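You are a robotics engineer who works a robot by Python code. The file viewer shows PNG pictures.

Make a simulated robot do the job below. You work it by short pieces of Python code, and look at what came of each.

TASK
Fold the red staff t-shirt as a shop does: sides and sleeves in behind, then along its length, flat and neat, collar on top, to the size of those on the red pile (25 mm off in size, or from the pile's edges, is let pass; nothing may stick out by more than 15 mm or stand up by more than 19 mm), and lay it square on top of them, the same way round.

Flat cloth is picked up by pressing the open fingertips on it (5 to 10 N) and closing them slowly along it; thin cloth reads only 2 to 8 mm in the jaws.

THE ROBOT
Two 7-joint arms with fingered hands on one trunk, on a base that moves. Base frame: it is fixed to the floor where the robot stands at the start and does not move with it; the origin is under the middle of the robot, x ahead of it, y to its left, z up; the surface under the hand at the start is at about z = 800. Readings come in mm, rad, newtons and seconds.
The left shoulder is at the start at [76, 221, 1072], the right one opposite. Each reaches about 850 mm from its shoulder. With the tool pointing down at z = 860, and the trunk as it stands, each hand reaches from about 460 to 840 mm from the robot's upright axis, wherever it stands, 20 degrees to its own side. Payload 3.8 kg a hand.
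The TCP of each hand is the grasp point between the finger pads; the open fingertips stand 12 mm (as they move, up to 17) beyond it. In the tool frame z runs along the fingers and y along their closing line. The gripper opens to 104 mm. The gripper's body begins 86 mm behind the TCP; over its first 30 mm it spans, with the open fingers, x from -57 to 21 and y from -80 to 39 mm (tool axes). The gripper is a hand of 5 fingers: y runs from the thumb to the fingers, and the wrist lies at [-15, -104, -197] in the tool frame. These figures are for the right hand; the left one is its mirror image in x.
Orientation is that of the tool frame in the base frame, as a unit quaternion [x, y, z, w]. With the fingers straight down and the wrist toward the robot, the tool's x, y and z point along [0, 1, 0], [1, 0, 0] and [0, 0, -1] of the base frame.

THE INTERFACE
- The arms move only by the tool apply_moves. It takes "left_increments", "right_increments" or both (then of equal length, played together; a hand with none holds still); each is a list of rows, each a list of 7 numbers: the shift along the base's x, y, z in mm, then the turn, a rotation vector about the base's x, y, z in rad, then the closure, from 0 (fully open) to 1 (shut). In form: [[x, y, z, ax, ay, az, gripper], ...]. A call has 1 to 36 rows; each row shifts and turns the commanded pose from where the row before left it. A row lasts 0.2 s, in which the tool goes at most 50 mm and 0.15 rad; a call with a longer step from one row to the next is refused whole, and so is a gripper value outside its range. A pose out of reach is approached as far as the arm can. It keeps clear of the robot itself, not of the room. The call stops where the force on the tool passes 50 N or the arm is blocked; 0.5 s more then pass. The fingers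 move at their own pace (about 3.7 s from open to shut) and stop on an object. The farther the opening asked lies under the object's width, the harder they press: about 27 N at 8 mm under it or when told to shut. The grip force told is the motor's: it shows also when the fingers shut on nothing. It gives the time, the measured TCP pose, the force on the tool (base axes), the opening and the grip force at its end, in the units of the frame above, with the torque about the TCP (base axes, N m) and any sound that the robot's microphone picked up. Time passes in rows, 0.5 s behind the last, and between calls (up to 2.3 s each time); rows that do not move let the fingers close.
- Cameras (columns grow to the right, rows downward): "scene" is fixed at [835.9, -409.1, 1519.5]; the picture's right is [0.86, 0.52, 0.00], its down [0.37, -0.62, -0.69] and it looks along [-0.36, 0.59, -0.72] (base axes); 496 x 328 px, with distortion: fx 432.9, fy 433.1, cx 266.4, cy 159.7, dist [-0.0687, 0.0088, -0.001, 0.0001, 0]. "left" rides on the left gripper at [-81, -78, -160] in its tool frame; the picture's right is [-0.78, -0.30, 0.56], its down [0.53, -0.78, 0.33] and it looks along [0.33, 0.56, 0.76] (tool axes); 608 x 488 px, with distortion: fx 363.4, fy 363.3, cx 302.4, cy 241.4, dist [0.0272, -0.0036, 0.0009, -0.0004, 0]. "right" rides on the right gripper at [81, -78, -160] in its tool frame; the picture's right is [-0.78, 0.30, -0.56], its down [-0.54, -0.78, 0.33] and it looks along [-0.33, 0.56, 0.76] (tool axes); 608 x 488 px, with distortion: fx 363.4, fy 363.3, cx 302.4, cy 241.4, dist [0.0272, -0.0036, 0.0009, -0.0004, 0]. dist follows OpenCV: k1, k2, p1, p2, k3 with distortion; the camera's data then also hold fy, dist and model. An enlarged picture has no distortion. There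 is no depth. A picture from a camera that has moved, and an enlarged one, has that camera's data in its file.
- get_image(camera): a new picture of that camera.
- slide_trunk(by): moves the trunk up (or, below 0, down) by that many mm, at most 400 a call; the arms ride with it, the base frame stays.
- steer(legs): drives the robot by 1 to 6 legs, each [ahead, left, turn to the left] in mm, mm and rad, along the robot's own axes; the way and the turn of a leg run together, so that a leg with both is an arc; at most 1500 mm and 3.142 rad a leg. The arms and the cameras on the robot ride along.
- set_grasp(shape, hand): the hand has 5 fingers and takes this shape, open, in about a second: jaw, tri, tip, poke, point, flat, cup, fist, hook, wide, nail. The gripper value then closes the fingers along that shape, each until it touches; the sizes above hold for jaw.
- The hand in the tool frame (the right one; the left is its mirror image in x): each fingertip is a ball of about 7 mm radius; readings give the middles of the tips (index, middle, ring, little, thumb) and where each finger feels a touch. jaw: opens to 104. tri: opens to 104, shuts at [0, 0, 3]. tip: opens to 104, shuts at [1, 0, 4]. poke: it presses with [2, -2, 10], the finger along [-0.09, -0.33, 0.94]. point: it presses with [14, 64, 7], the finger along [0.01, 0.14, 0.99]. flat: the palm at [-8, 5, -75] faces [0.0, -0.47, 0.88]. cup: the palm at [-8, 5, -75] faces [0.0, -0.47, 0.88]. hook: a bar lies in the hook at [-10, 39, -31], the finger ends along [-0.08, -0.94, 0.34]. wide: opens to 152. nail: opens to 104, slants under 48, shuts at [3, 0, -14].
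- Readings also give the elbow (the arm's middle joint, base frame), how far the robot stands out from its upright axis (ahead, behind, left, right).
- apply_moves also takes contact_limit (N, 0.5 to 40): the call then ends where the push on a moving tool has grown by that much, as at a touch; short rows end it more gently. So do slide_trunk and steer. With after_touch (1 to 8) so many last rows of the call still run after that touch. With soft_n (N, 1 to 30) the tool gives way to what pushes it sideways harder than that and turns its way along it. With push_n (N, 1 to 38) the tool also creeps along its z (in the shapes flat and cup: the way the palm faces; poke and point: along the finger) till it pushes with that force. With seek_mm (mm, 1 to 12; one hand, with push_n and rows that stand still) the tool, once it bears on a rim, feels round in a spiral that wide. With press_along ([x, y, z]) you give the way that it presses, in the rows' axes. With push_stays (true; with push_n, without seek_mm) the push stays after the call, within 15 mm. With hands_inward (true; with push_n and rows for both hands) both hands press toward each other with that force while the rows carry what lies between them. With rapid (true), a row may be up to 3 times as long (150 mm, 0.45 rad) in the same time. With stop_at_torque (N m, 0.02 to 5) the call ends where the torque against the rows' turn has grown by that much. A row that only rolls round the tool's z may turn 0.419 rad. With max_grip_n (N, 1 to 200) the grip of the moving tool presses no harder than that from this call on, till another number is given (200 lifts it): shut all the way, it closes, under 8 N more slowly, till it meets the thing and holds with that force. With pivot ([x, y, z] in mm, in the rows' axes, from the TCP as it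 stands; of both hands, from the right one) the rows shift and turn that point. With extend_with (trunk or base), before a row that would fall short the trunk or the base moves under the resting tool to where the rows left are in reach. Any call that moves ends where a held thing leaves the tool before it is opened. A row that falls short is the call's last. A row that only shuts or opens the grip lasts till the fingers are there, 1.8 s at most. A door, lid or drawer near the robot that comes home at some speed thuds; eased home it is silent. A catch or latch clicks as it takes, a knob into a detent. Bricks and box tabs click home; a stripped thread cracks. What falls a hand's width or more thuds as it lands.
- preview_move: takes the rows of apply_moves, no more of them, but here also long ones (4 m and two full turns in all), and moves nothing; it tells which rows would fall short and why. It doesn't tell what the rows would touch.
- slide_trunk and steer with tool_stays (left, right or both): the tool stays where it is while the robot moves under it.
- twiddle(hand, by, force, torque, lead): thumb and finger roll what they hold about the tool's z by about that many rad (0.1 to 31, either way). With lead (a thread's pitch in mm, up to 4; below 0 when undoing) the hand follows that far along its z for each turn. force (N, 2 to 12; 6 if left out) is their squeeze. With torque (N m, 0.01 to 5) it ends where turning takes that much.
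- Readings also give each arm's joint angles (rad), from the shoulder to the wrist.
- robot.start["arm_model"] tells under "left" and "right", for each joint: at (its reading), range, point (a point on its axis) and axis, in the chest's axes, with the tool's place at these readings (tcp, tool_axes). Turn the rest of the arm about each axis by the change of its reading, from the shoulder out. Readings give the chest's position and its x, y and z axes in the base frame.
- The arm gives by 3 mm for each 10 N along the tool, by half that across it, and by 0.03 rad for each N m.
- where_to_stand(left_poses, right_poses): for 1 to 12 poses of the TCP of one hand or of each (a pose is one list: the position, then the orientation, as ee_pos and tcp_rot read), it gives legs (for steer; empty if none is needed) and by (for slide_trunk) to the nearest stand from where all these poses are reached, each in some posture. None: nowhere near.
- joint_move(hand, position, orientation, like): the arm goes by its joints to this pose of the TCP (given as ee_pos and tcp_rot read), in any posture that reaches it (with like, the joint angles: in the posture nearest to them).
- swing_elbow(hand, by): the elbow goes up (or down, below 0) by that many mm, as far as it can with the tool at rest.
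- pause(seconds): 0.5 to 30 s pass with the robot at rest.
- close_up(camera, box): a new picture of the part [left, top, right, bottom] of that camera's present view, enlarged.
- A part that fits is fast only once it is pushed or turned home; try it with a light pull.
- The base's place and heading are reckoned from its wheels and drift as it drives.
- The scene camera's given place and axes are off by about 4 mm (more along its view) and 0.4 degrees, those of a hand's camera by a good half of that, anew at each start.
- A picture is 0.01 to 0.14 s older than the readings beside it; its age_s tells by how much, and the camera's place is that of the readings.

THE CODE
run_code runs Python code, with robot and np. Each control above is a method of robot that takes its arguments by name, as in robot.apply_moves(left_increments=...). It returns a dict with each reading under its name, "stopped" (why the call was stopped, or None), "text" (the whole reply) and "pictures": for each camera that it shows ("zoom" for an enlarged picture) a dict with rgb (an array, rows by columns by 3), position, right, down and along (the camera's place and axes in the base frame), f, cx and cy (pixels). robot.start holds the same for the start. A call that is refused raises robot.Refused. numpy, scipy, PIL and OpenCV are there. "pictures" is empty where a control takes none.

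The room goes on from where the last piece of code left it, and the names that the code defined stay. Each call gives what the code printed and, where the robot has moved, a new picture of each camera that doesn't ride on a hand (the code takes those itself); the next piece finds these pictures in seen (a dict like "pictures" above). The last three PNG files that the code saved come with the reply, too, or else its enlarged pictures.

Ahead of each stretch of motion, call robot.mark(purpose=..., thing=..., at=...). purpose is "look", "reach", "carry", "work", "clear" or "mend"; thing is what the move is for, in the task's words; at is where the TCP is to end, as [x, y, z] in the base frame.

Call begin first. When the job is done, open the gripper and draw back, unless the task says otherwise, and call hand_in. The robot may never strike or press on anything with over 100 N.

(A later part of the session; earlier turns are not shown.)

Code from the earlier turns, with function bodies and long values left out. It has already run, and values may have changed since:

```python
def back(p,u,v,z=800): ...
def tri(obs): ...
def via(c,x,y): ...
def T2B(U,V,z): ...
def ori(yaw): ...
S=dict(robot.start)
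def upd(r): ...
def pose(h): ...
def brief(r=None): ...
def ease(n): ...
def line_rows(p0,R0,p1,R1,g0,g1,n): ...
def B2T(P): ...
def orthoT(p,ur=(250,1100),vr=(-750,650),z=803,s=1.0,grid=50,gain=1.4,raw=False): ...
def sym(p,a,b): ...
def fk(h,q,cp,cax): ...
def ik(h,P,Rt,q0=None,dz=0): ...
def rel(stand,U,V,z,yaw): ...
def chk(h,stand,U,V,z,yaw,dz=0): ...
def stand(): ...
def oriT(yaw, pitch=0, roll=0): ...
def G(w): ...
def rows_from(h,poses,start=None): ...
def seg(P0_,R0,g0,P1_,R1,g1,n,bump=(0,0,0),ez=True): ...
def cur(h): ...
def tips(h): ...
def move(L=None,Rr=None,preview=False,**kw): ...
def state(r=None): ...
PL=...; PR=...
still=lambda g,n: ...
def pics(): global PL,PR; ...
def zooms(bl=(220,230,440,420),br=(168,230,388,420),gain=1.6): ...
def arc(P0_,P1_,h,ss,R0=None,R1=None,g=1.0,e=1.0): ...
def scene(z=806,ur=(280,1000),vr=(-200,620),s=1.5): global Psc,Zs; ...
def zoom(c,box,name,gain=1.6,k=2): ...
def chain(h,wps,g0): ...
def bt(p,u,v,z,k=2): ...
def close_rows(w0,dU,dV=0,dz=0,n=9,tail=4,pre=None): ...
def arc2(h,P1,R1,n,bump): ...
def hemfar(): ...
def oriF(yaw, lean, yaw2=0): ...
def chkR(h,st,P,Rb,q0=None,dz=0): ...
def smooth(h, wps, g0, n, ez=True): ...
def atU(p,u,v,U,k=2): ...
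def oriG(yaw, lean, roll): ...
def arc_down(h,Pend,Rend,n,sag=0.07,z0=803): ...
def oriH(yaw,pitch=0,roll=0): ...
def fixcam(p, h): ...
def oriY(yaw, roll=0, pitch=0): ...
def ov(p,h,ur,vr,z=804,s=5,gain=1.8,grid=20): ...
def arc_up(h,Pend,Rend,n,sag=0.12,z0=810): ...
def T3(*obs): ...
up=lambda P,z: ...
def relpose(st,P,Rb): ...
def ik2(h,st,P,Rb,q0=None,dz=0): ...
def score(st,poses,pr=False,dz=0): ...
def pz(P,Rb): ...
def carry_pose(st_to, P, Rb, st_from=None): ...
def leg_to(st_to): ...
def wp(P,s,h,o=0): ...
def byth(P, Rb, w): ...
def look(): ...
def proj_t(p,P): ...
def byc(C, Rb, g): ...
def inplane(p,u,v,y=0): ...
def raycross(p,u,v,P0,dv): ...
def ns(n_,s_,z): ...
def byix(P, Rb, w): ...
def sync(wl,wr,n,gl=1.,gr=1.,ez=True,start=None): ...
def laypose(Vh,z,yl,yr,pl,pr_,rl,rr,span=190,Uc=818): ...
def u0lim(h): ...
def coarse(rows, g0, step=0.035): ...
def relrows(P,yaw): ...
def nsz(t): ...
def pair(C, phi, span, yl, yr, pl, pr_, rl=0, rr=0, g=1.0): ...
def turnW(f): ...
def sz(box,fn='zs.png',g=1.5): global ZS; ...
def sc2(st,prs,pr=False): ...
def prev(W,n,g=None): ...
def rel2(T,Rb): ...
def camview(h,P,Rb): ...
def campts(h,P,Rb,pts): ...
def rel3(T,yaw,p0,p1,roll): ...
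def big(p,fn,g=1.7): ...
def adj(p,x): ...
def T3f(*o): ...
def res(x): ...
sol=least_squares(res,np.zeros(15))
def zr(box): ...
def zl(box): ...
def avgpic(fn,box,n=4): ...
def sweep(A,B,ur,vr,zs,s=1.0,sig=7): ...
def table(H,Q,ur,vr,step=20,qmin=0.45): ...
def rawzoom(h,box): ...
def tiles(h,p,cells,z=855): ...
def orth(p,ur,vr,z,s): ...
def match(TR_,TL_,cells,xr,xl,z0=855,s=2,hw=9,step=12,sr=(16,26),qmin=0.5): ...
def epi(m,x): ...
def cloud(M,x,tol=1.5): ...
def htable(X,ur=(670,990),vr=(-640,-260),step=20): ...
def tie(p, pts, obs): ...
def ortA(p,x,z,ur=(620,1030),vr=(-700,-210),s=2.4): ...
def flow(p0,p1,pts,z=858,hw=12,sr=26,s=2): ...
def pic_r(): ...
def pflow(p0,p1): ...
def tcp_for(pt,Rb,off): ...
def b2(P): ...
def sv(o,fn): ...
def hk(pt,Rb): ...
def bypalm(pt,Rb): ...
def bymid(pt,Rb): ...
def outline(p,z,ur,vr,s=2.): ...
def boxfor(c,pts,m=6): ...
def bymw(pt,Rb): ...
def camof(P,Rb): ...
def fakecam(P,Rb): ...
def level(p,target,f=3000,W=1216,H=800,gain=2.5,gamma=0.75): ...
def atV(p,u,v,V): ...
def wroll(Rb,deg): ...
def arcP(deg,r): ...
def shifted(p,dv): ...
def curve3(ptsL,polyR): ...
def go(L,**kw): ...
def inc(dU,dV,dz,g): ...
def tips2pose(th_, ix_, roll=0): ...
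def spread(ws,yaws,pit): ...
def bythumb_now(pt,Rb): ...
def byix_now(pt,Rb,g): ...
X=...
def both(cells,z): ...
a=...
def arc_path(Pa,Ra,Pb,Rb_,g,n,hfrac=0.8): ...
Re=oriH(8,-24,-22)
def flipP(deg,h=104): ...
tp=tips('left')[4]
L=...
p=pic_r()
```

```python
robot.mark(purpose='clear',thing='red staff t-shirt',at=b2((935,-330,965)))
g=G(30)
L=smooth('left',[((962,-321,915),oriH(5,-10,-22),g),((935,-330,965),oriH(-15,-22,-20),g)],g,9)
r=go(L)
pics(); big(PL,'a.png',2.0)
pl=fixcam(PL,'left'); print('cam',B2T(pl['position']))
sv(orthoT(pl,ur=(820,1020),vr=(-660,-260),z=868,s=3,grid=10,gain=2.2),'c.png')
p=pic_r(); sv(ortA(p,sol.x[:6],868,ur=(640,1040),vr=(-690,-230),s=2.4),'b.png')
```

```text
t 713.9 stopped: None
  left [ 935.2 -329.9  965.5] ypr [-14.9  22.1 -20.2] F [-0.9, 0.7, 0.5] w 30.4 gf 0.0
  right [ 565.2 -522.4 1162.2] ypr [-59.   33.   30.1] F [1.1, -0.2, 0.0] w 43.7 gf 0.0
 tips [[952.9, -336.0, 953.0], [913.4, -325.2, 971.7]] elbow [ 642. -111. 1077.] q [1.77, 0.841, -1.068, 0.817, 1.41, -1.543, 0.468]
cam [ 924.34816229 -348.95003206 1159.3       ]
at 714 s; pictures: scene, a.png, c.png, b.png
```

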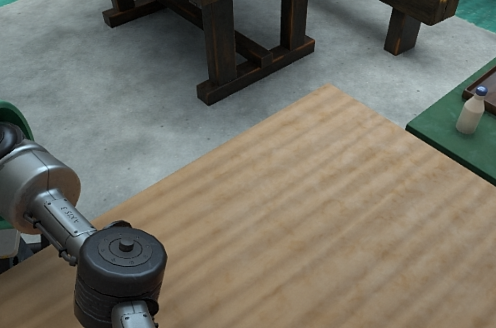

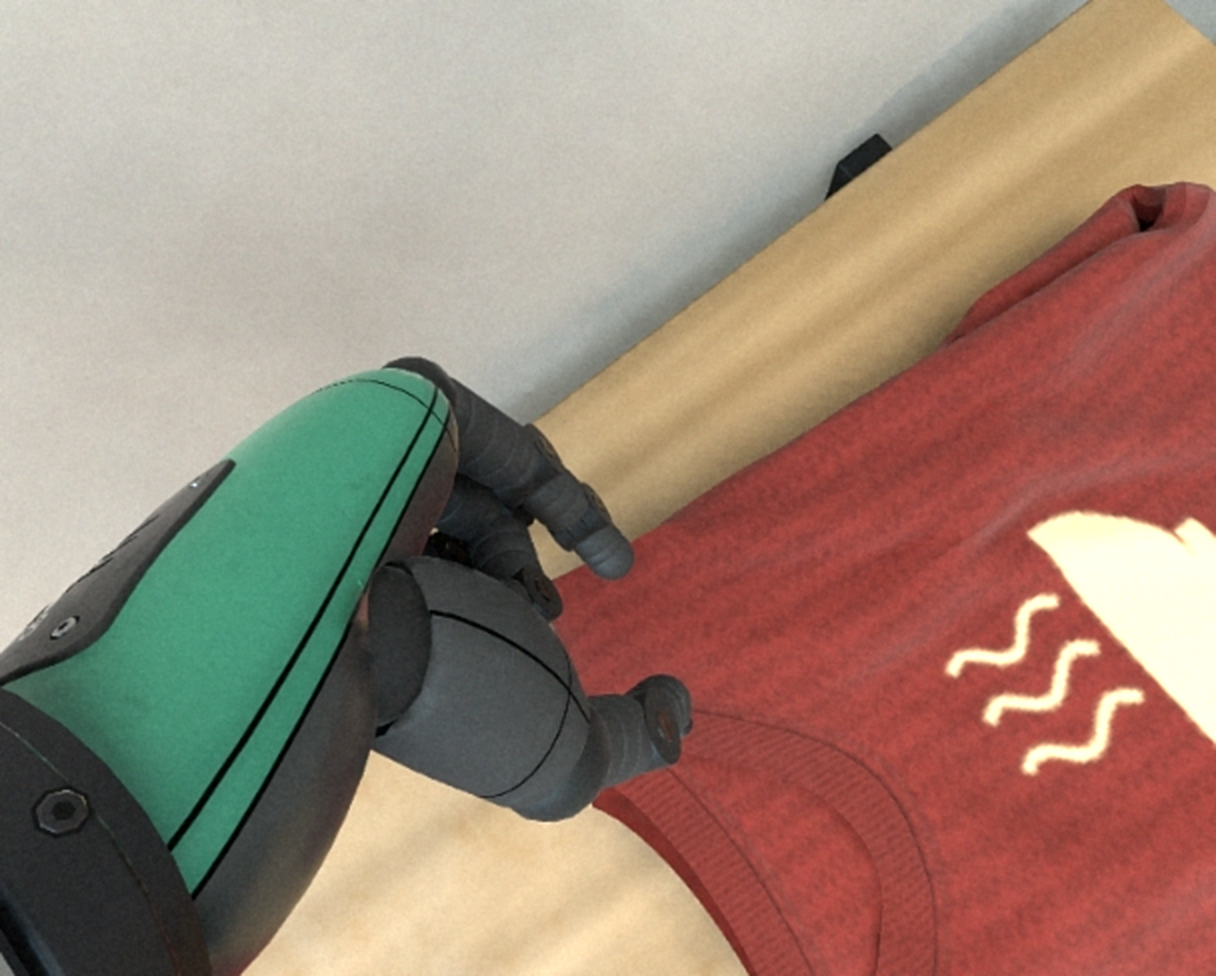

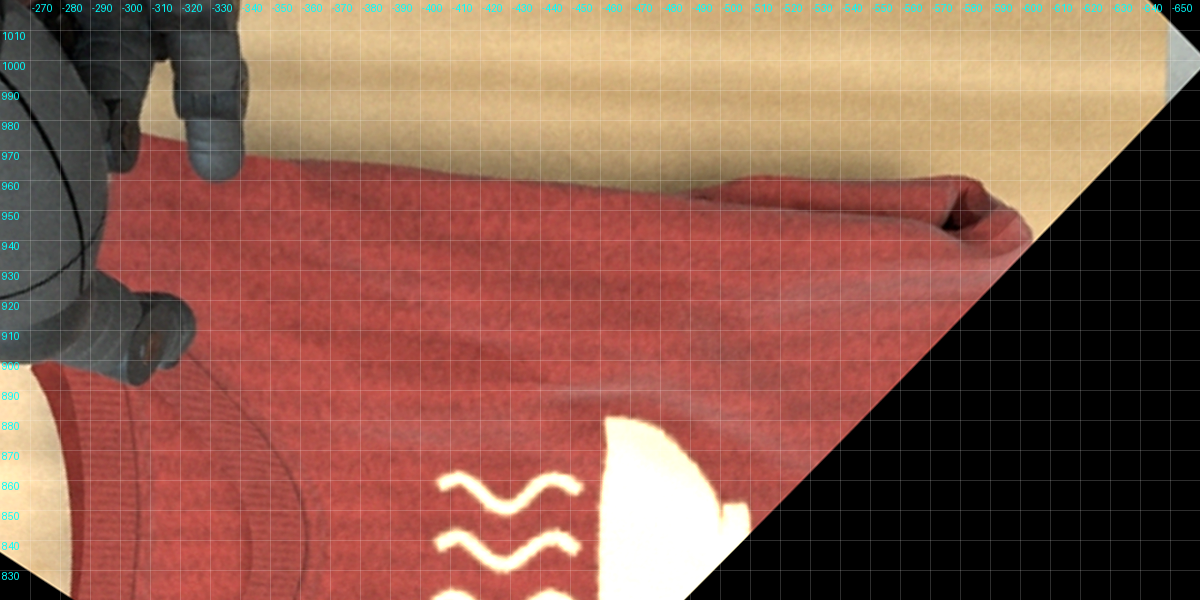

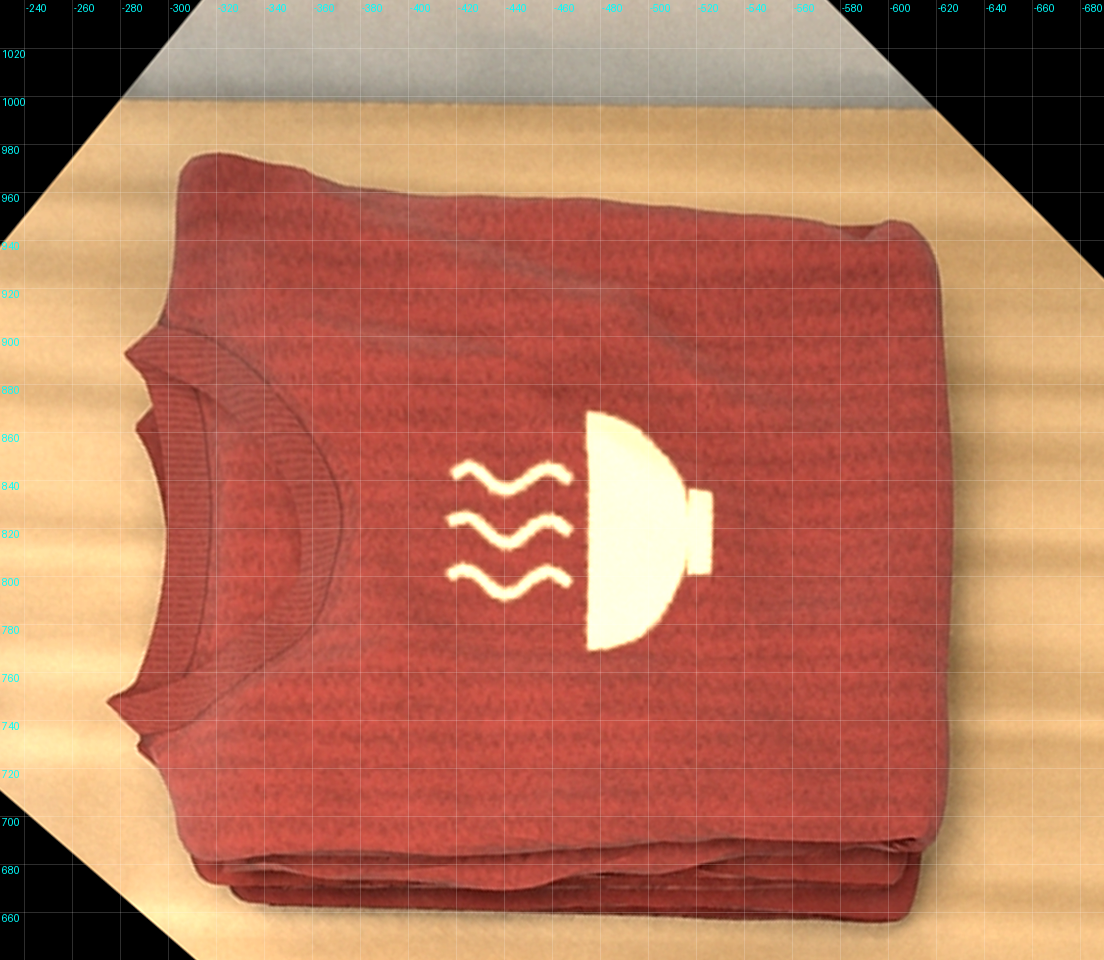

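```python
cells=[(u,u+75,v,v+80) for u in (760,830,900) for v in (-620,-540,-460,-380)]
A_,B_,C_=both(cells,862)
M2=match(A_,B_,C_,sol.x[:6],np.zeros(6),z0=864,hw=7,step=7,qmin=0.55,sr=(30,24))
x0=np.r_[sol.x[:6],np.zeros(6)]
print(np.round(np.percentile([epi(m,x0) for m in M2],[10,25,50,75,90]),2))
X2=cloud(M2,x0,tol=2); print(len(M2),len(X2)); htable(X2,ur=(760,980),vr=(-620,-300),step=20)
Xold=X.copy()
```

```text
[-13.49  -1.12   1.38   3.12  13.38]
708 372
     -310 -330 -350 -370 -390 -410 -430 -450 -470 -490 -510 -530 -550 -570 -590 -610
 970    .    .    .    .    .    .    .    .    .    .    .    .    .    .    .    .
 950  860  864  866  874  873  867  867  867  868  849    .    .    .  830    .    .
 930    .  864  864  863  872  872  871  866  865  864    .    .    .    .    .    .
 910    .  861  864  862  861  861  871  868  860  869  850  847  882    .  880  886
 890    .  855  859  862  864  864  864  863  850  864  862  839  882  894  880  870
 870  839  840  855  855  849  849  849  854  851    .  842  847    .  886    .    .
 850  839  839  845  848  848  847    .    .    .    .  842  867  882    .    .    .
 830  839  838  841  848  847  847    .    .    .    .    .    .    .    .    .    .
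 810  838  837  842  849  847  846    .    .    .    .    .    .    .    .    .    .
 790    .    .  841  850  852  846  845  843  843    .    .    .    .    .    .    .
 770  865    .    .  858  853  852  846  847    .    .    .    .    .    .    .    .
median 854.1 pct [836.4 846.2 864.1 872.8 892.9]
at 714 s; pictures: 1541_zoom.png, 1542_zoom.png, 1543_zoom.png
```

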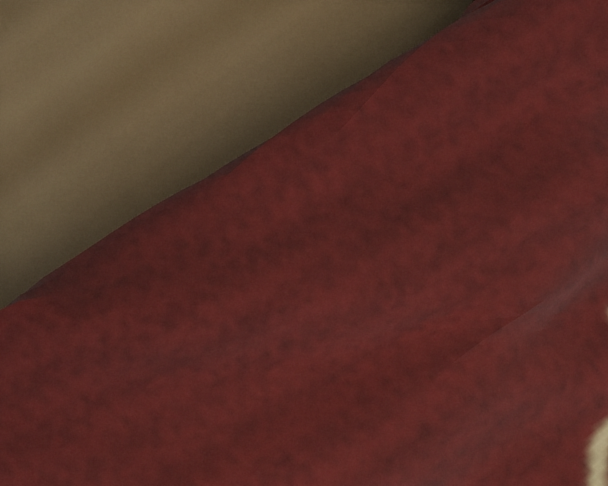

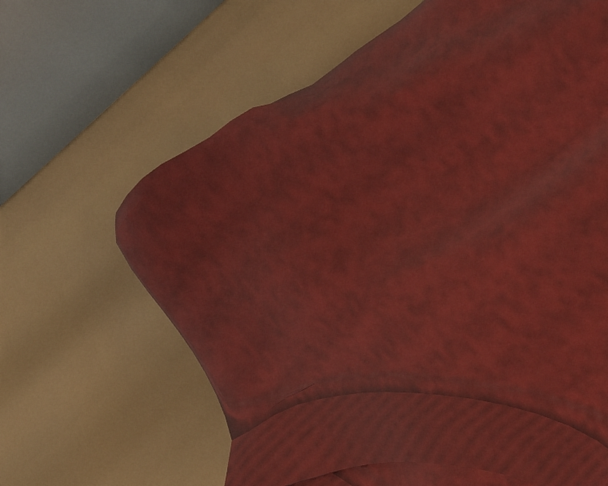

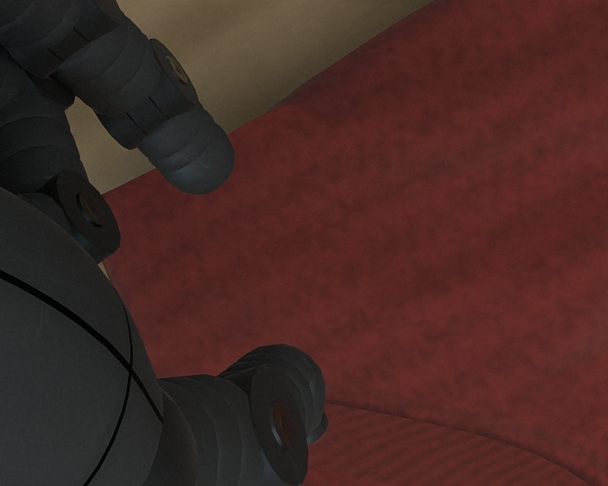

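```python
def pat(pt,Rb,hold=8,f=13,zs=(12,6,2,-1,-4,-6,-8)):
    Pn=bymid(pt,Rb)
    r=go([(Pn+[0,0,z],Rb,0.0) for z in zs],contact_limit=8)
    if r is None: return None
    r=upd(robot.apply_moves(left_increments=[[0,0,0,0,0,0,0.0]]*hold,push_n=f)); print('pressed',S['left_force'],tips('left')[:,2].round(1)); return r
def hop(pt,Rb,up=40,n=12,end=22):
    P0=cur('left')[0]; Pn=bymid(pt,Rb)
    return go(smooth('left',[(P0+[0,0,up*0.7],cur('left')[1],0.0),((P0+Pn)/2+[0,0,up],Rb,0.0),(Pn+[0,0,end],Rb,0.0)],0.0,n))
R1=oriH(-84,28,0); pt1=(928,-598,857); P1=bymid(pt1,R1)
robot.mark(purpose='work',thing='red staff t-shirt: pat the far side flat',at=b2(P1))
g=G(30)
L=smooth('left',[((915,-410,950),oriH(-55,2,-8),g),(P1+[0,10,132],R1,g)],g,15)
t=move(L+[(P1+[0,0,z],R1,g) for z in (90,50,20,-8)],preview=True); print(t[:300])
if t.startswith('every'):
    r=go(L)
    r=upd(robot.set_grasp(shape='flat',hand='left'))
    r=go(smooth('left',[(P1+[0,0,22],R1,0.0)],0.0,6))
    r=pat(pt1,R1)
    p=pic_r(); sv(ortA(p,sol.x[:6],860,ur=(640,1040),vr=(-690,-230),s=2.4),'b.png')
```

```text
every row is in reach
t 717.2 stopped: None
  left [ 908.3 -504.4  922.8] ypr [-83.8 -28.3  -0. ] F [-0.5, 0.7, 1.0] w 30.4 gf 0.0
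  right [ 565.2 -522.6 1162.2] ypr [-59.   33.   30.1] F [1.1, -0.1, -0.1] w 43.7 gf 0.1
 tips [[910.9, -525.8, 929.1], [906.3, -485.6, 909.5]] elbow [ 634. -137.  993.] q [1.384, 0.712, -0.764, 0.969, 1.874, -1.007, -0.965]
t 720.0 stopped: None
  left [ 908.2 -514.2  813.9] ypr [-84.3 -28.1  -0.2] F [-0.9, 0.7, 0.9] w 0.0 gf 0.1
  right [ 565.1 -522.3 1162.4] ypr [-59.   33.   30.1] F [1.3, -0.4, -0.6] w 43.7 gf 0.1
 tips [[903.3, -589.1, 880.2], [869.6, -546.0, 882.5]] elbow [ 622. -162.  958.] q [1.26, 0.597, -0.745, 0.782, 1.941, -0.944, -1.227]
t 722.1 stopped: None
  left [ 907.2 -514.9  785.9] ypr [-83.9 -27.8  -0. ] F [-0.7, 0.7, 4.4] w 0.0 gf 0.1
  right [ 564.7 -522.2 1162.4] ypr [-59.   33.   30.1] F [1.3, -0.5, -0.6] w 43.7 gf 0.1
 tips [[902.7, -590.1, 851.9], [868.7, -547.2, 854.3]] elbow [ 617. -170.  949.] q [1.23, 0.559, -0.724, 0.721, 1.944, -0.93, -1.297]
pressed [-0.9, 1.9, 12.2] [849.2 848.2 848.5 851.5 848.7]
at 724 s; pictures: scene, b.png
```

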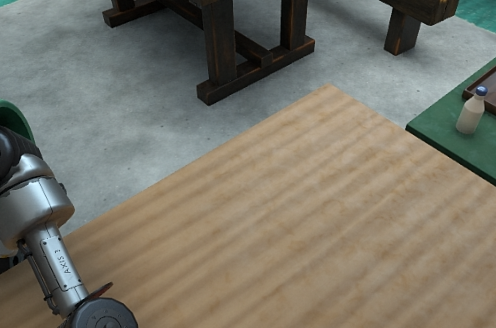

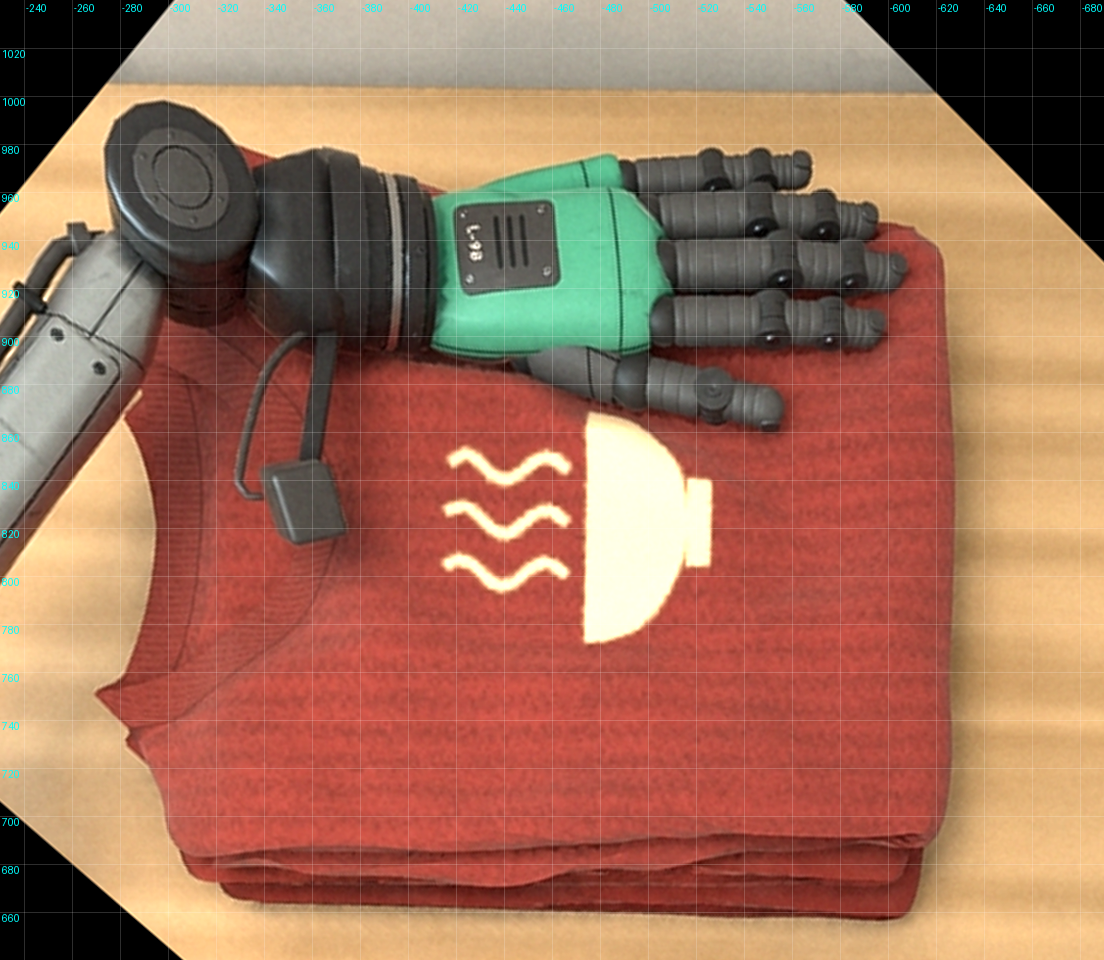

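```python
R2=oriH(-90,27,0); pt2=(936,-520,854)
robot.mark(purpose='work',thing='red staff t-shirt: pat the far side flat',at=b2(bymid(pt2,R2)))
r=hop(pt2,R2,up=42); r=pat(pt2,R2) if r else None
R3=oriH(-91,25,0); pt3=(926,-440,854)
robot.mark(purpose='work',thing='red staff t-shirt: pat the far shoulder flat',at=b2(bymid(pt3,R3)))
r=hop(pt3,R3,up=42) if r else None; r=pat(pt3,R3) if r else None
p=pic_r(); sv(ortA(p,sol.x[:6],860,ur=(640,1040),vr=(-690,-230),s=2.4),'b.png')
```

```text
t 727.5 stopped: None
  left [ 924.6 -434.1  805. ] ypr [-89.7 -27.   -0. ] F [-1.1, 0.5, 0.8] w 0.0 gf 0.1
  right [ 565.1 -522.2 1162.6] ypr [-59.   33.   30.1] F [1.0, -0.1, -0.4] w 43.7 gf 0.0
 tips [[912.9, -509.2, 869.8], [885.0, -464.2, 873.1]] elbow [ 627. -154.  971.] q [1.293, 0.628, -0.648, 0.567, 1.962, -1.211, -1.447]
t 729.4 stopped: None
  left [ 924.6 -433.2  784.7] ypr [-90.1 -26.9  -0.2] F [-0.9, 0.3, 5.2] w 0.0 gf 0.0
  right [ 564.6 -522.3 1162.6] ypr [-59.   33.   30.1] F [1.0, -0.1, -0.4] w 43.7 gf 0.0
 tips [[912.6, -507.7, 851.0], [883.7, -461.7, 851.6]] elbow [ 627. -172.  974.] q [1.325, 0.571, -0.639, 0.424, 1.957, -1.239, -1.543]
pressed [-2.5, 2.4, 12.2] [847.6 847.9 846.3 850.1 848.6]
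t 734.5 stopped: None
  left [ 916.2 -351.3  808. ] ypr [-90.8 -24.8   0.2] F [-0.9, 0.5, 0.5] w 0.0 gf 0.0
  right [ 565.2 -522.4 1162.3] ypr [-59.   33.   30.1] F [1.2, -0.5, -0.3] w 43.7 gf 0.1
 tips [[903.0, -427.9, 870.7], [875.0, -382.0, 873.5]] elbow [615. -89. 961.] q [1.14, 0.822, -0.553, 0.777, 1.981, -1.29, -1.415]
t 736.4 stopped: None
  left [ 915.8 -351.   786.5] ypr [-91.2 -25.4  -0.2] F [-0.9, 1.2, 3.3] w 0.0 gf 0.0
  right [ 564.8 -522.2 1162.3] ypr [-59.   33.   30.1] F [1.1, -0.6, -0.3] w 43.7 gf 0.1
 tips [[903.1, -428.0, 851.3], [874.3, -380.7, 854.4]] elbow [ 615. -101.  956.] q [1.143, 0.778, -0.545, 0.682, 1.981, -1.309, -1.492]
pressed [-1.2, 0.3, 12.6] [847.2 847.3 845.4 848.5 848.9]
at 739 s; pictures: scene, b.png
```

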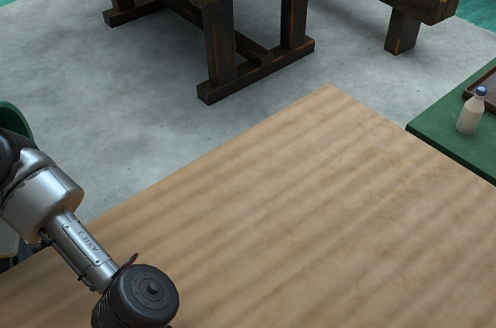

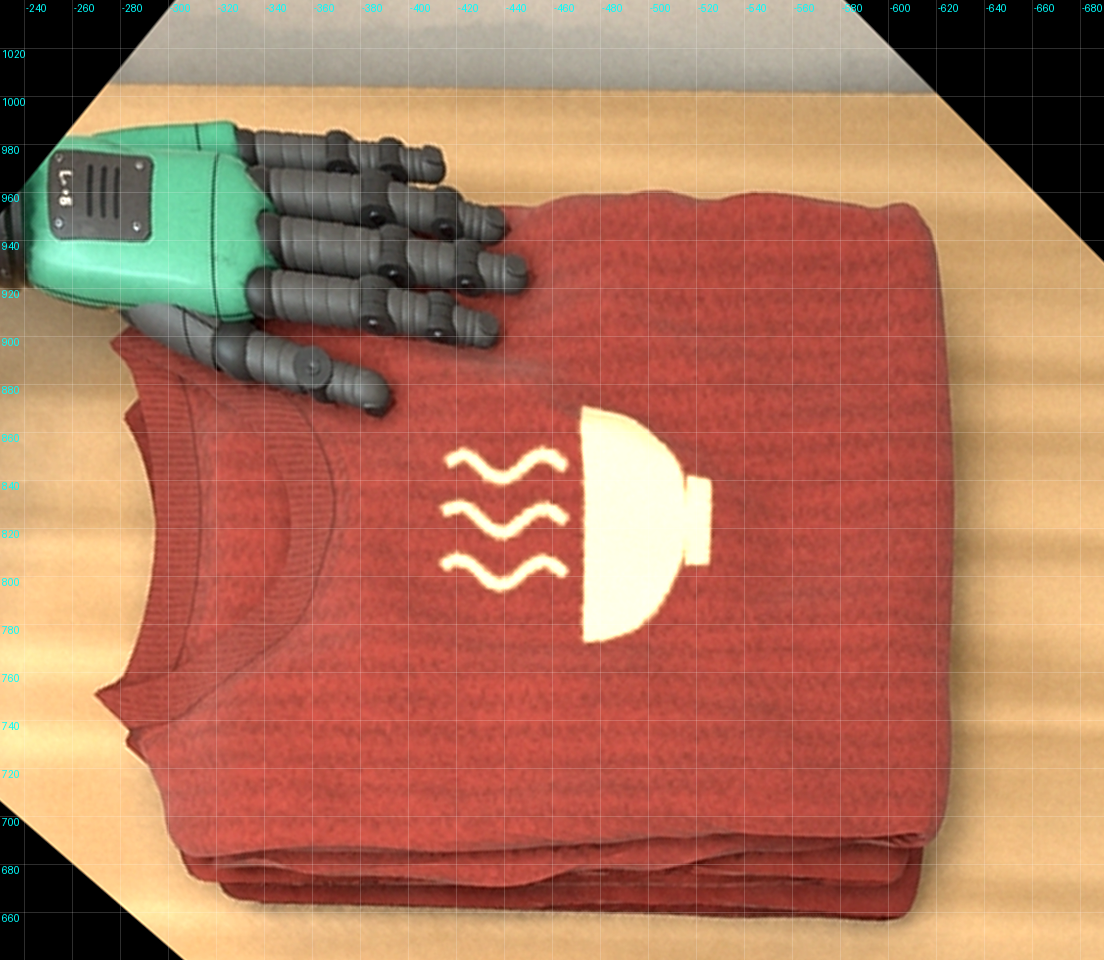

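```python
state(dict(time=S.get('time'),stopped=None,text=''))
robot.mark(purpose='clear',thing='red staff t-shirt',at=b2((715,-205,1176)))
P0,R0=cur('left'); Rv=oriH(-90,1,25)
L=smooth('left',[(P0+[0,0,45],R0,0.0),((860,-300,960),oriH(-90,18,6),0.0),((715,-205,1176),Rv,0.0)],0.0,20)
r=go(L)
if r:
    pics(); big(PL,'a.png',1.9)
    p=pic_r(); sv(ortA(p,sol.x[:6],860,ur=(640,1040),vr=(-690,-230),s=2.4),'b.png')
```

```text
t 738.6 stopped: None
  left [ 916.  -351.4  780.6] ypr [-91.1 -26.4  -0.2] F [-1.2, 0.3, 12.6] w 0.0 gf 0.2
  right [ 563.4 -522.1 1162.7] ypr [-59.   33.   30.3] F [1.0, -0.5, -0.3] w 43.7 gf 0.1
  | 
t 743.3 stopped: None
  left [ 715.  -203.7 1167.9] ypr [-89.6   0.3  25.1] F [0.0, 0.1, 0.8] w 95.9 gf 0.0
  right [ 564.8 -522.3 1162.4] ypr [-59.   33.   30.1] F [1.0, -0.5, 0.0] w 43.7 gf 0.1
 tips [[694.8, -300.3, 1185.2], [659.5, -261.1, 1193.2]] elbow [ 551.   62. 1083.] q [1.36, 1.477, -0.136, 1.894, 1.862, -1.752, -0.576]
at 743 s; pictures: scene, h.png, a.png, b.png
```

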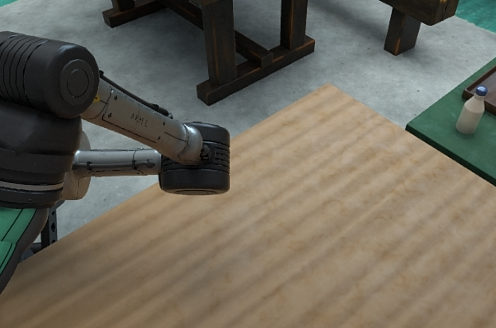

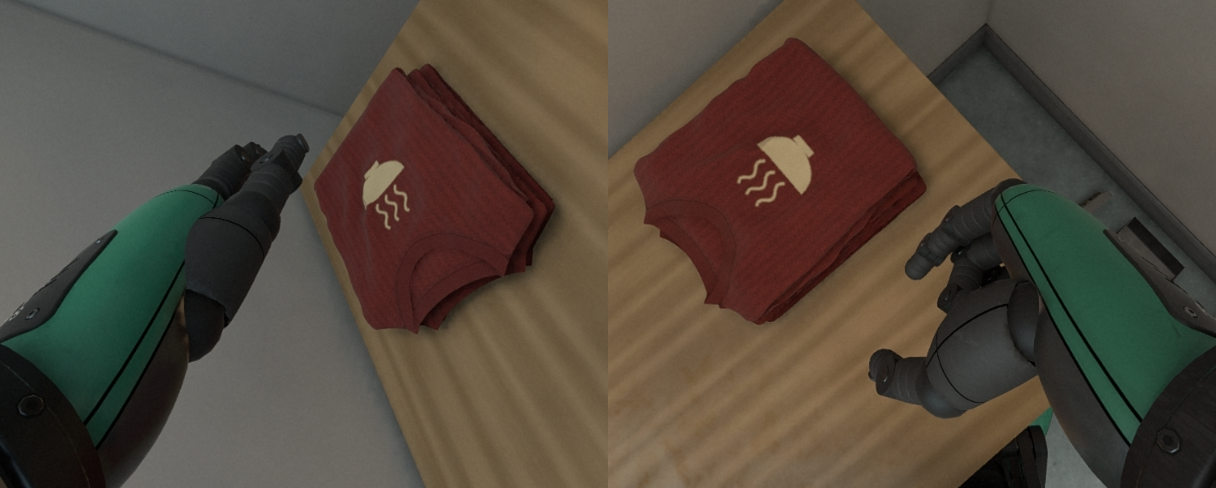

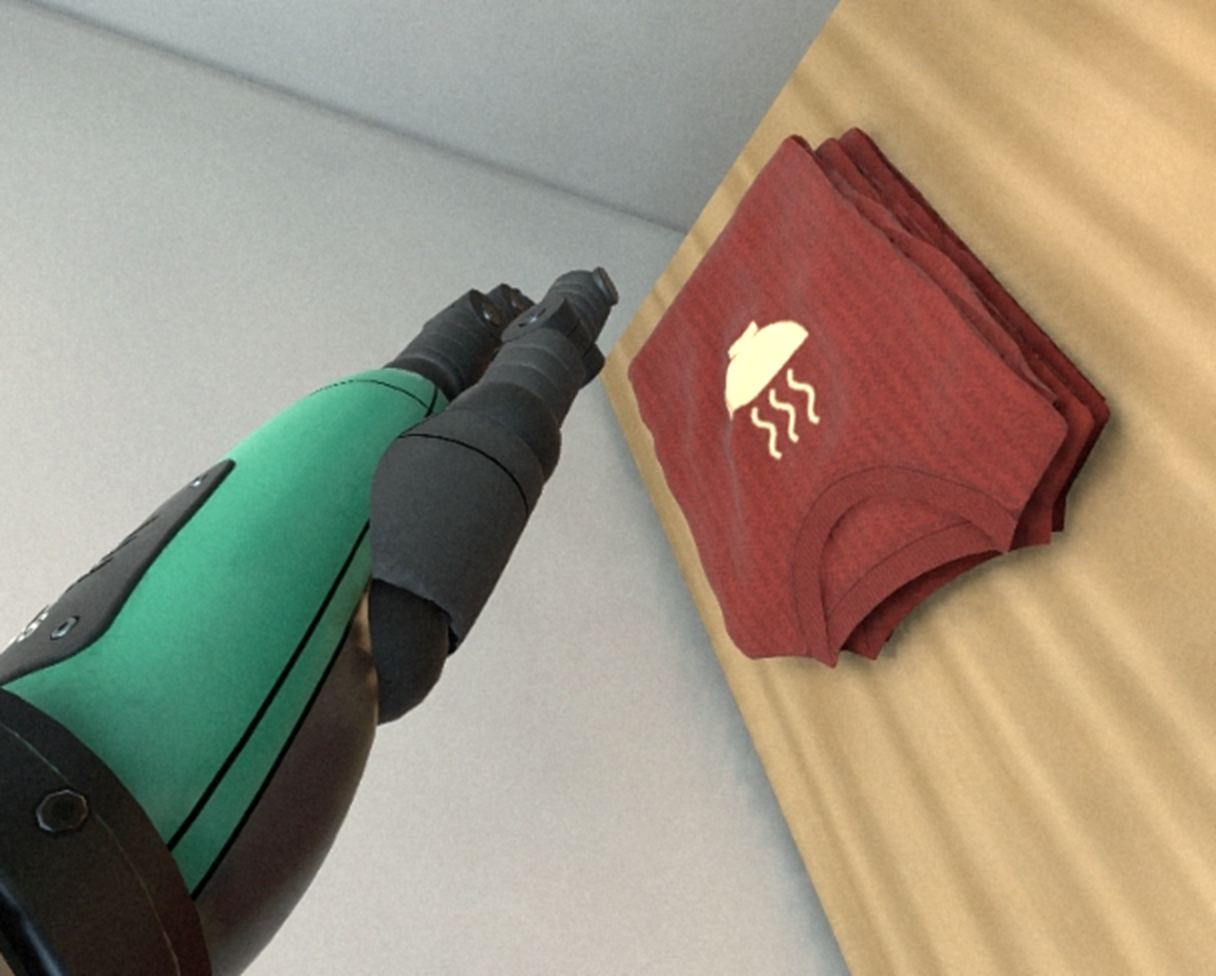

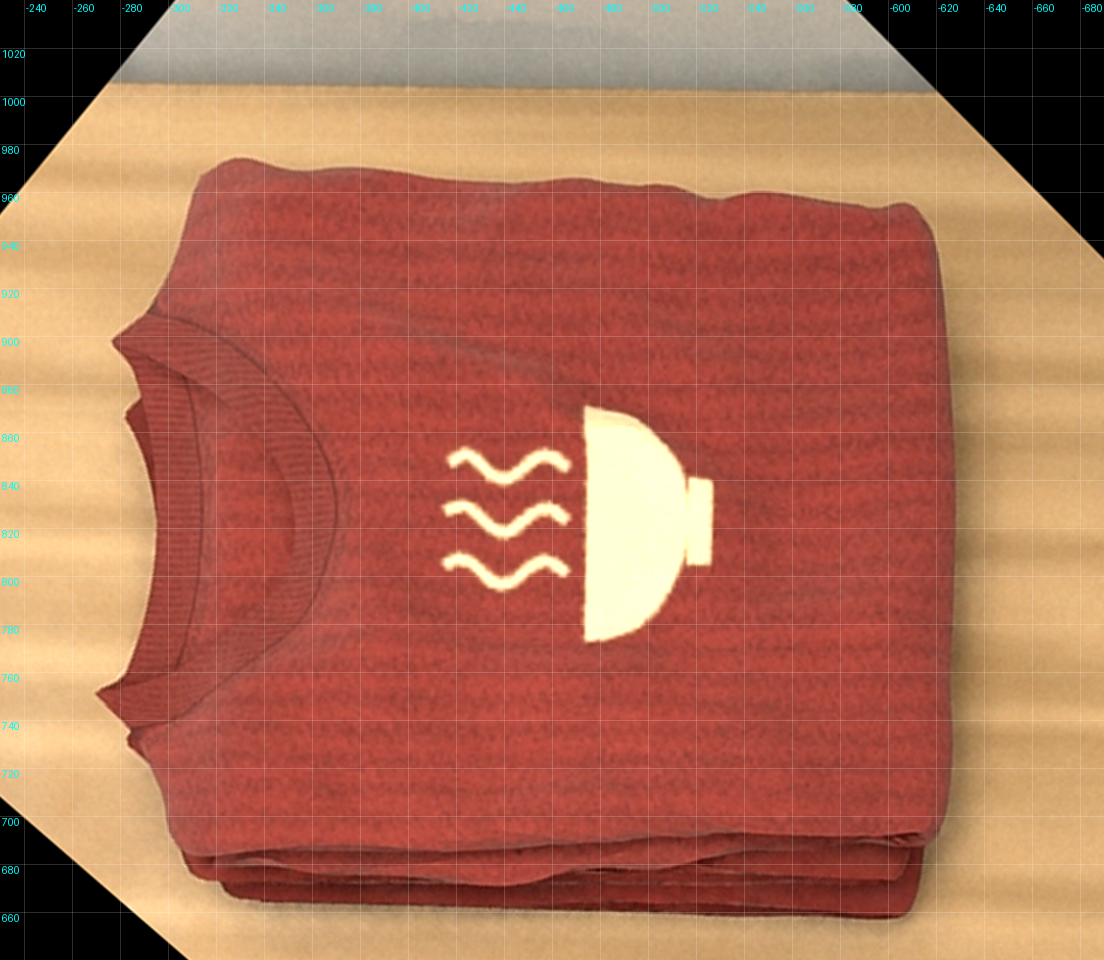

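```python
cells=[(u,u+75,v,v+90) for u in (678,753,828,903) for v in (-635,-545,-455,-365)]
def hmap():
    TR_=tiles('right',fixcam(PR,'right'),cells); TL_=tiles('left',adj(fixcam(PL,'left'),sol.x[6:12]),cells)
    M=match(TR_,TL_,cells,sol.x[:6],sol.x[6:12],hw=7,step=6,qmin=0.55,z0=858,sr=(16,28))
    print('epi',np.round(np.percentile([epi(m,sol.x) for m in M],[10,25,50,75,90]),2))
    X=cloud(M,sol.x); print(len(M),len(X)); htable(X); return X,M
X3,M3=hmap()
import matplotlib
matplotlib.use('Agg')
import matplotlib.pyplot as plt
plt.figure(figsize=(12,9)); plt.scatter(-X3[:,1],X3[:,0],c=X3[:,2],vmin=840,vmax=880,cmap='turbo',s=70,marker='s'); plt.colorbar(); plt.gca().set_aspect('equal'); plt.tight_layout(); plt.savefig('c.png',dpi=90); plt.close()
```

```text
epi [0.27 0.56 0.88 1.24 1.57]
2030 1821
     -270 -290 -310 -330 -350 -370 -390 -410 -430 -450 -470 -490 -510 -530 -550 -570 -590 -610 -630
 980    .    .    .    .    .    .    .    .    .    .    .    .    .    .    .    .    .    .    .
 960    .    .  846  863  869  868  866  864  863    .    .    .    .    .    .    .    .    .    .
 940    .  844  851  866  867  866  865  865  867  868  868  872  872  872  871  871  867  863    .
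 920    .  844  848  864  866  867  864  864  866  866  867  867  863  862  863  861  860  862    .
 900  843  843  847  857  864  868  869  865  864  863  862  866  863  861  859  857  858  860    .
 880    .  841  842  855  858  862  864  869  868  866  859  858  860  862  859  857  858  860    .
 860    .  841  846  847  856  856  856  857  861  864  862  875  855  854  859  858  859  859    .
 840    .  841  842  846  853  855  855  855    .    .    .    .    .  857  850  849  854  856    .
 820    .  841  846  845  845  856  856  855  854    .    .    .    .  855  849  849  851  857  844
 800    .  841  845  846  850  859  859  855  854  854  854    .    .  855  852  851  857  860    .
 780    .  840  844  850  851  860  862  857  855  854  854  854  854  855  856  858  861  862    .
 760    .  845  848  855  858  860  862  862  862  862  862  861  856  855  856  856  860  862    .
 740  845  845  847  858  857  856  857  857  856  858  861  862  862  860  858  858  858  858  834
 720    .  849  853  860  860  856  855  855  854  856  860  862  863  864  863  863  859  859    .
 700    .    .  854  860  861  860  857  858  859  861  864  867  867  868  866  863  860  859    .
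 680    .    .  857  855  855  858  857  854  855  850  848  847  840  842  854  849    .    .    .
median 859.0 pct [843.6 855.1 862.9 868.3 871.7]
Traceback (most recent call last):
  File "code358", line 9, in <module>
    import matplotlib
ModuleNotFoundError: No module named 'matplotlib'
at 743 s; pictures: 1602_zoom.png, 1603_zoom.png, 1604_zoom.png
```

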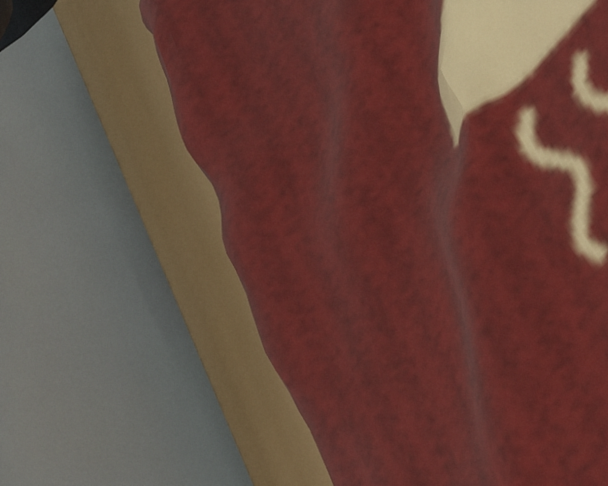

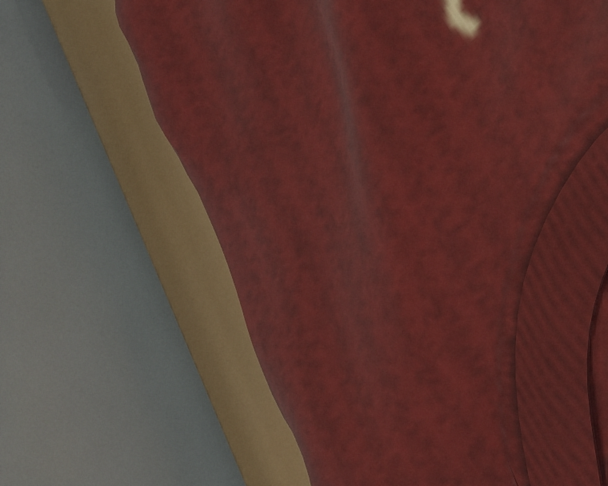

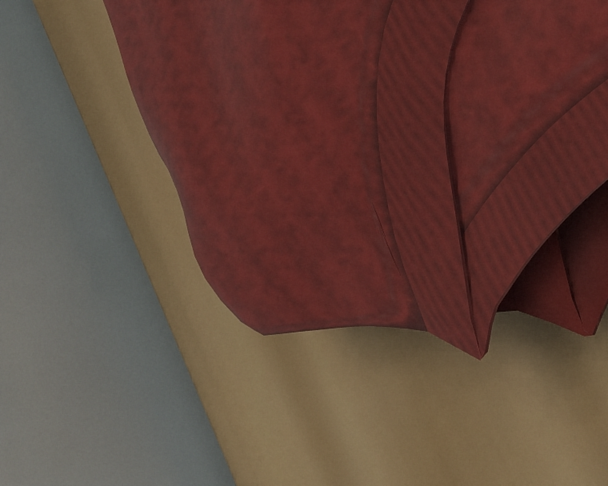

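```python
pla=adj(fixcam(PL,'left'),sol.x[6:12]); pra=adj(fixcam(PR,'right'),sol.x[:6])
pts=[(900,-270,845),(990,-270,845),(900,-400,865),(990,-400,865)]
zL=zl(boxfor(pla,pts)); zR=zr(boxfor(pra,pts))
a=np.array(orthoT(zL,ur=(890,1000),vr=(-400,-270),z=850,s=4.6,grid=10,gain=2.2)); b_=np.array(orthoT(zR,ur=(890,1000),vr=(-400,-270),z=850,s=4.6,grid=10,gain=2.0))
sv(np.hstack([a,b_]),'a.png')
pts=[(650,-280,830),(720,-280,860),(650,-640,830),(720,-640,860)]
zL2=zl(boxfor(pla,pts)); zR2=zr(boxfor(pra,pts))
a=np.array(orthoT(zL2,ur=(645,730),vr=(-645,-275),z=848,s=3.3,grid=10,gain=2.4)); b_=np.array(orthoT(zR2,ur=(645,730),vr=(-645,-275),z=848,s=3.3,grid=10,gain=2.2))
sv(np.vstack([a,b_]),'b.png')
print(B2T(pla['position']),B2T(pra['position']))
```

```text
Traceback (most recent call last):
  File "code359", line 4, in <module>
    zL=zl(boxfor(pla,pts)); zR=zr(boxfor(pra,pts))
                               ~~^^^^^^^^^^^^^^^^^
  File "code217", line 1, in zr
    def zr(box): return adj(fixcam(robot.close_up(camera='right',box=list(box))['pictures']['zoom'],'right'),sol.x[:6])
                                   ~~~~~~~~~~~~~~^^^^^^^^^^^^^^^^^^^^^^^^^^^^^^
Refused: -4 is not a number from 0 to 608
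at 743 s; pictures: 1605_zoom.png
```

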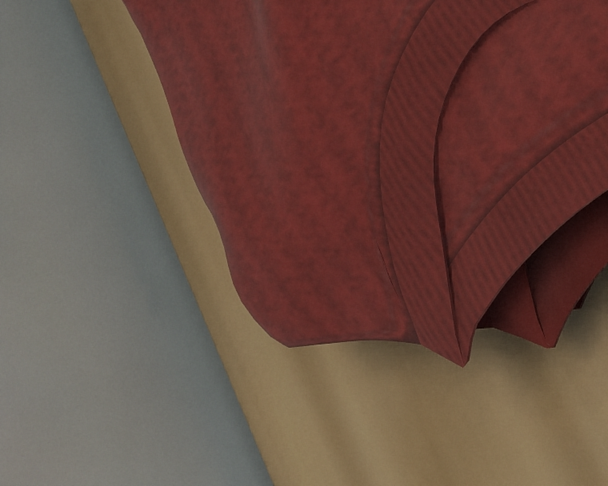

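```python
def clipb(b): return [max(b[0],0),max(b[1],0),min(b[2],608),min(b[3],488)]
pts=[(900,-270,845),(990,-270,845),(900,-400,865),(990,-400,865)]
zL=zl(clipb(boxfor(pla,pts))); zR=zr(clipb(boxfor(pra,pts)))
a=np.array(orthoT(zL,ur=(890,1000),vr=(-400,-270),z=850,s=4.6,grid=10,gain=2.2)); b_=np.array(orthoT(zR,ur=(890,1000),vr=(-400,-270),z=850,s=4.6,grid=10,gain=2.0))
sv(np.hstack([a,b_]),'a.png')
pts=[(650,-280,830),(720,-280,860),(650,-640,830),(720,-640,860)]
zL2=zl(clipb(boxfor(pla,pts))); zR2=zr(clipb(boxfor(pra,pts)))
a=np.array(orthoT(zL2,ur=(645,730),vr=(-645,-275),z=848,s=3.3,grid=10,gain=2.4)); b_=np.array(orthoT(zR2,ur=(645,730),vr=(-645,-275),z=848,s=3.3,grid=10,gain=2.2))
sv(np.vstack([a,b_]),'b.png')
print(B2T(pla['position']),B2T(pra['position']))
```

```text
[ 571.66469224 -127.52402315 1278.68840014] [ 574.24189593 -555.56090254 1354.26092414]
at 743 s; pictures: a.png, b.png
```

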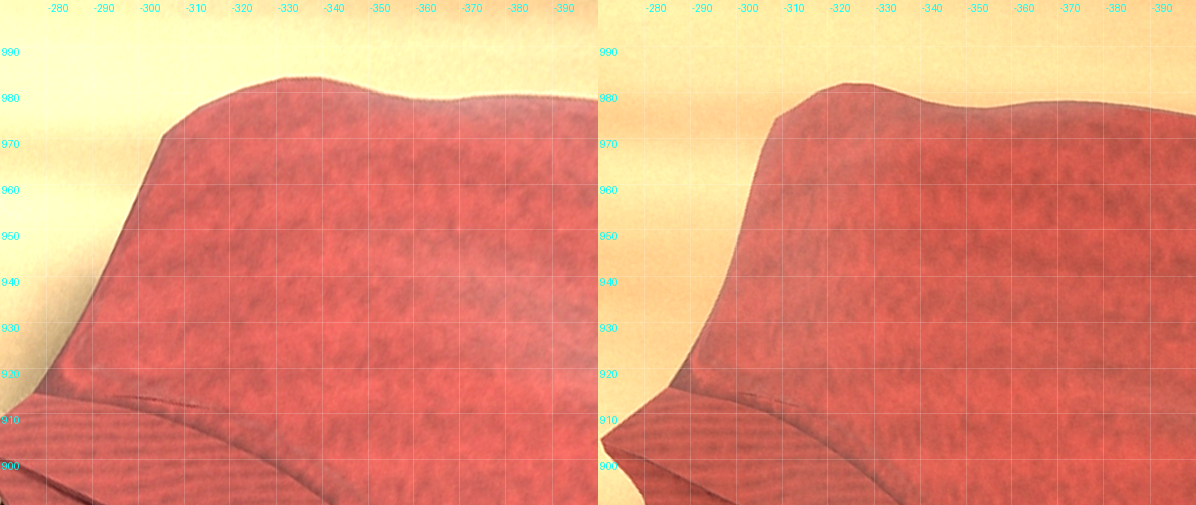

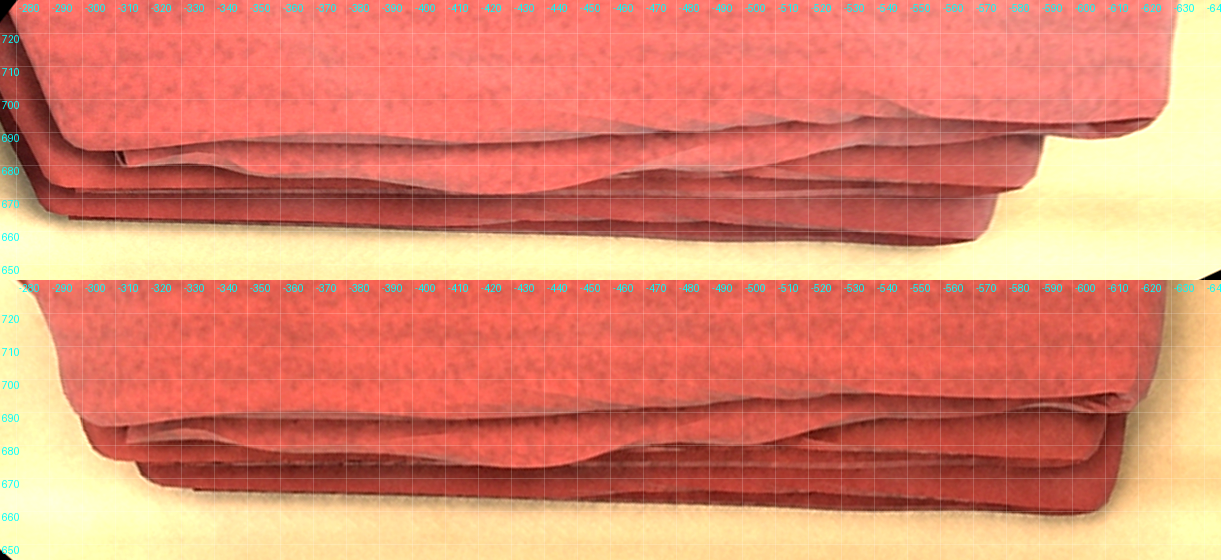

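```python
REF=dict(PR=PR,pic=pic_r())
Rf=oriH(-88,-10,0); Ph=bymid((699,-305,880),Rf)
robot.mark(purpose='mend',thing='red staff t-shirt: near shoulder, to square the upper half',at=b2(Ph))
print(Ph)
L=smooth('left',[(Ph+[0,0,90],oriH(-88,-8,4),0.0),(Ph,Rf,0.0)],0.0,14)
t=move(L+[(Ph+[0,0,-35],Rf,0.0),(Ph+[-15,0,-35],Rf,0.0)],preview=True); print(t[:300])
if t.startswith('every'):
    r=go(L); print(tips('left').round(1))
    pics(); big(PL,'a.png',2.0)
    pts=[(660,-260,850),(760,-260,850),(660,-370,850),(760,-370,860)]
    zR=zr(clipb(boxfor(pra,pts))); cR=level(zR,(705,-315,855),f=5200,H=900,gain=2.0,gamma=0.85); sv(cR['rgb'],'b.png')
    print('pred mid tip',proj_t(shifted(cR,(-4.5,3,-2.5)),tips('left')[1]))
```

```text
[ 683.76407397 -198.21780913  881.03936074]
every row is in reach
t 746.6 stopped: None
  left [ 683.7 -198.5  881. ] ypr [-87.6  10.1  -0.1] F [-0.5, 0.2, 0.8] w 95.9 gf 0.0
  right [ 565.1 -522.5 1162.1] ypr [-59.   33.   30.1] F [0.9, -0.3, 0.0] w 43.7 gf 0.0
 tips [[676.5, -298.2, 888.7], [646.6, -264.4, 917.2]] elbow [ 471.  109. 1131.] q [1.152, 1.916, -0.967, 2.155, 2.042, -1.073, -0.723]
[[ 676.5 -298.2  888.7]
 [ 699.  -300.7  878.7]
 [ 721.3 -298.3  886.6]
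 [ 742.6 -277.8  905.3]
 [ 646.6 -264.4  917.2]]
pred mid tip [544. 254.]
at 747 s; pictures: scene, h.png, a.png, b.png
```

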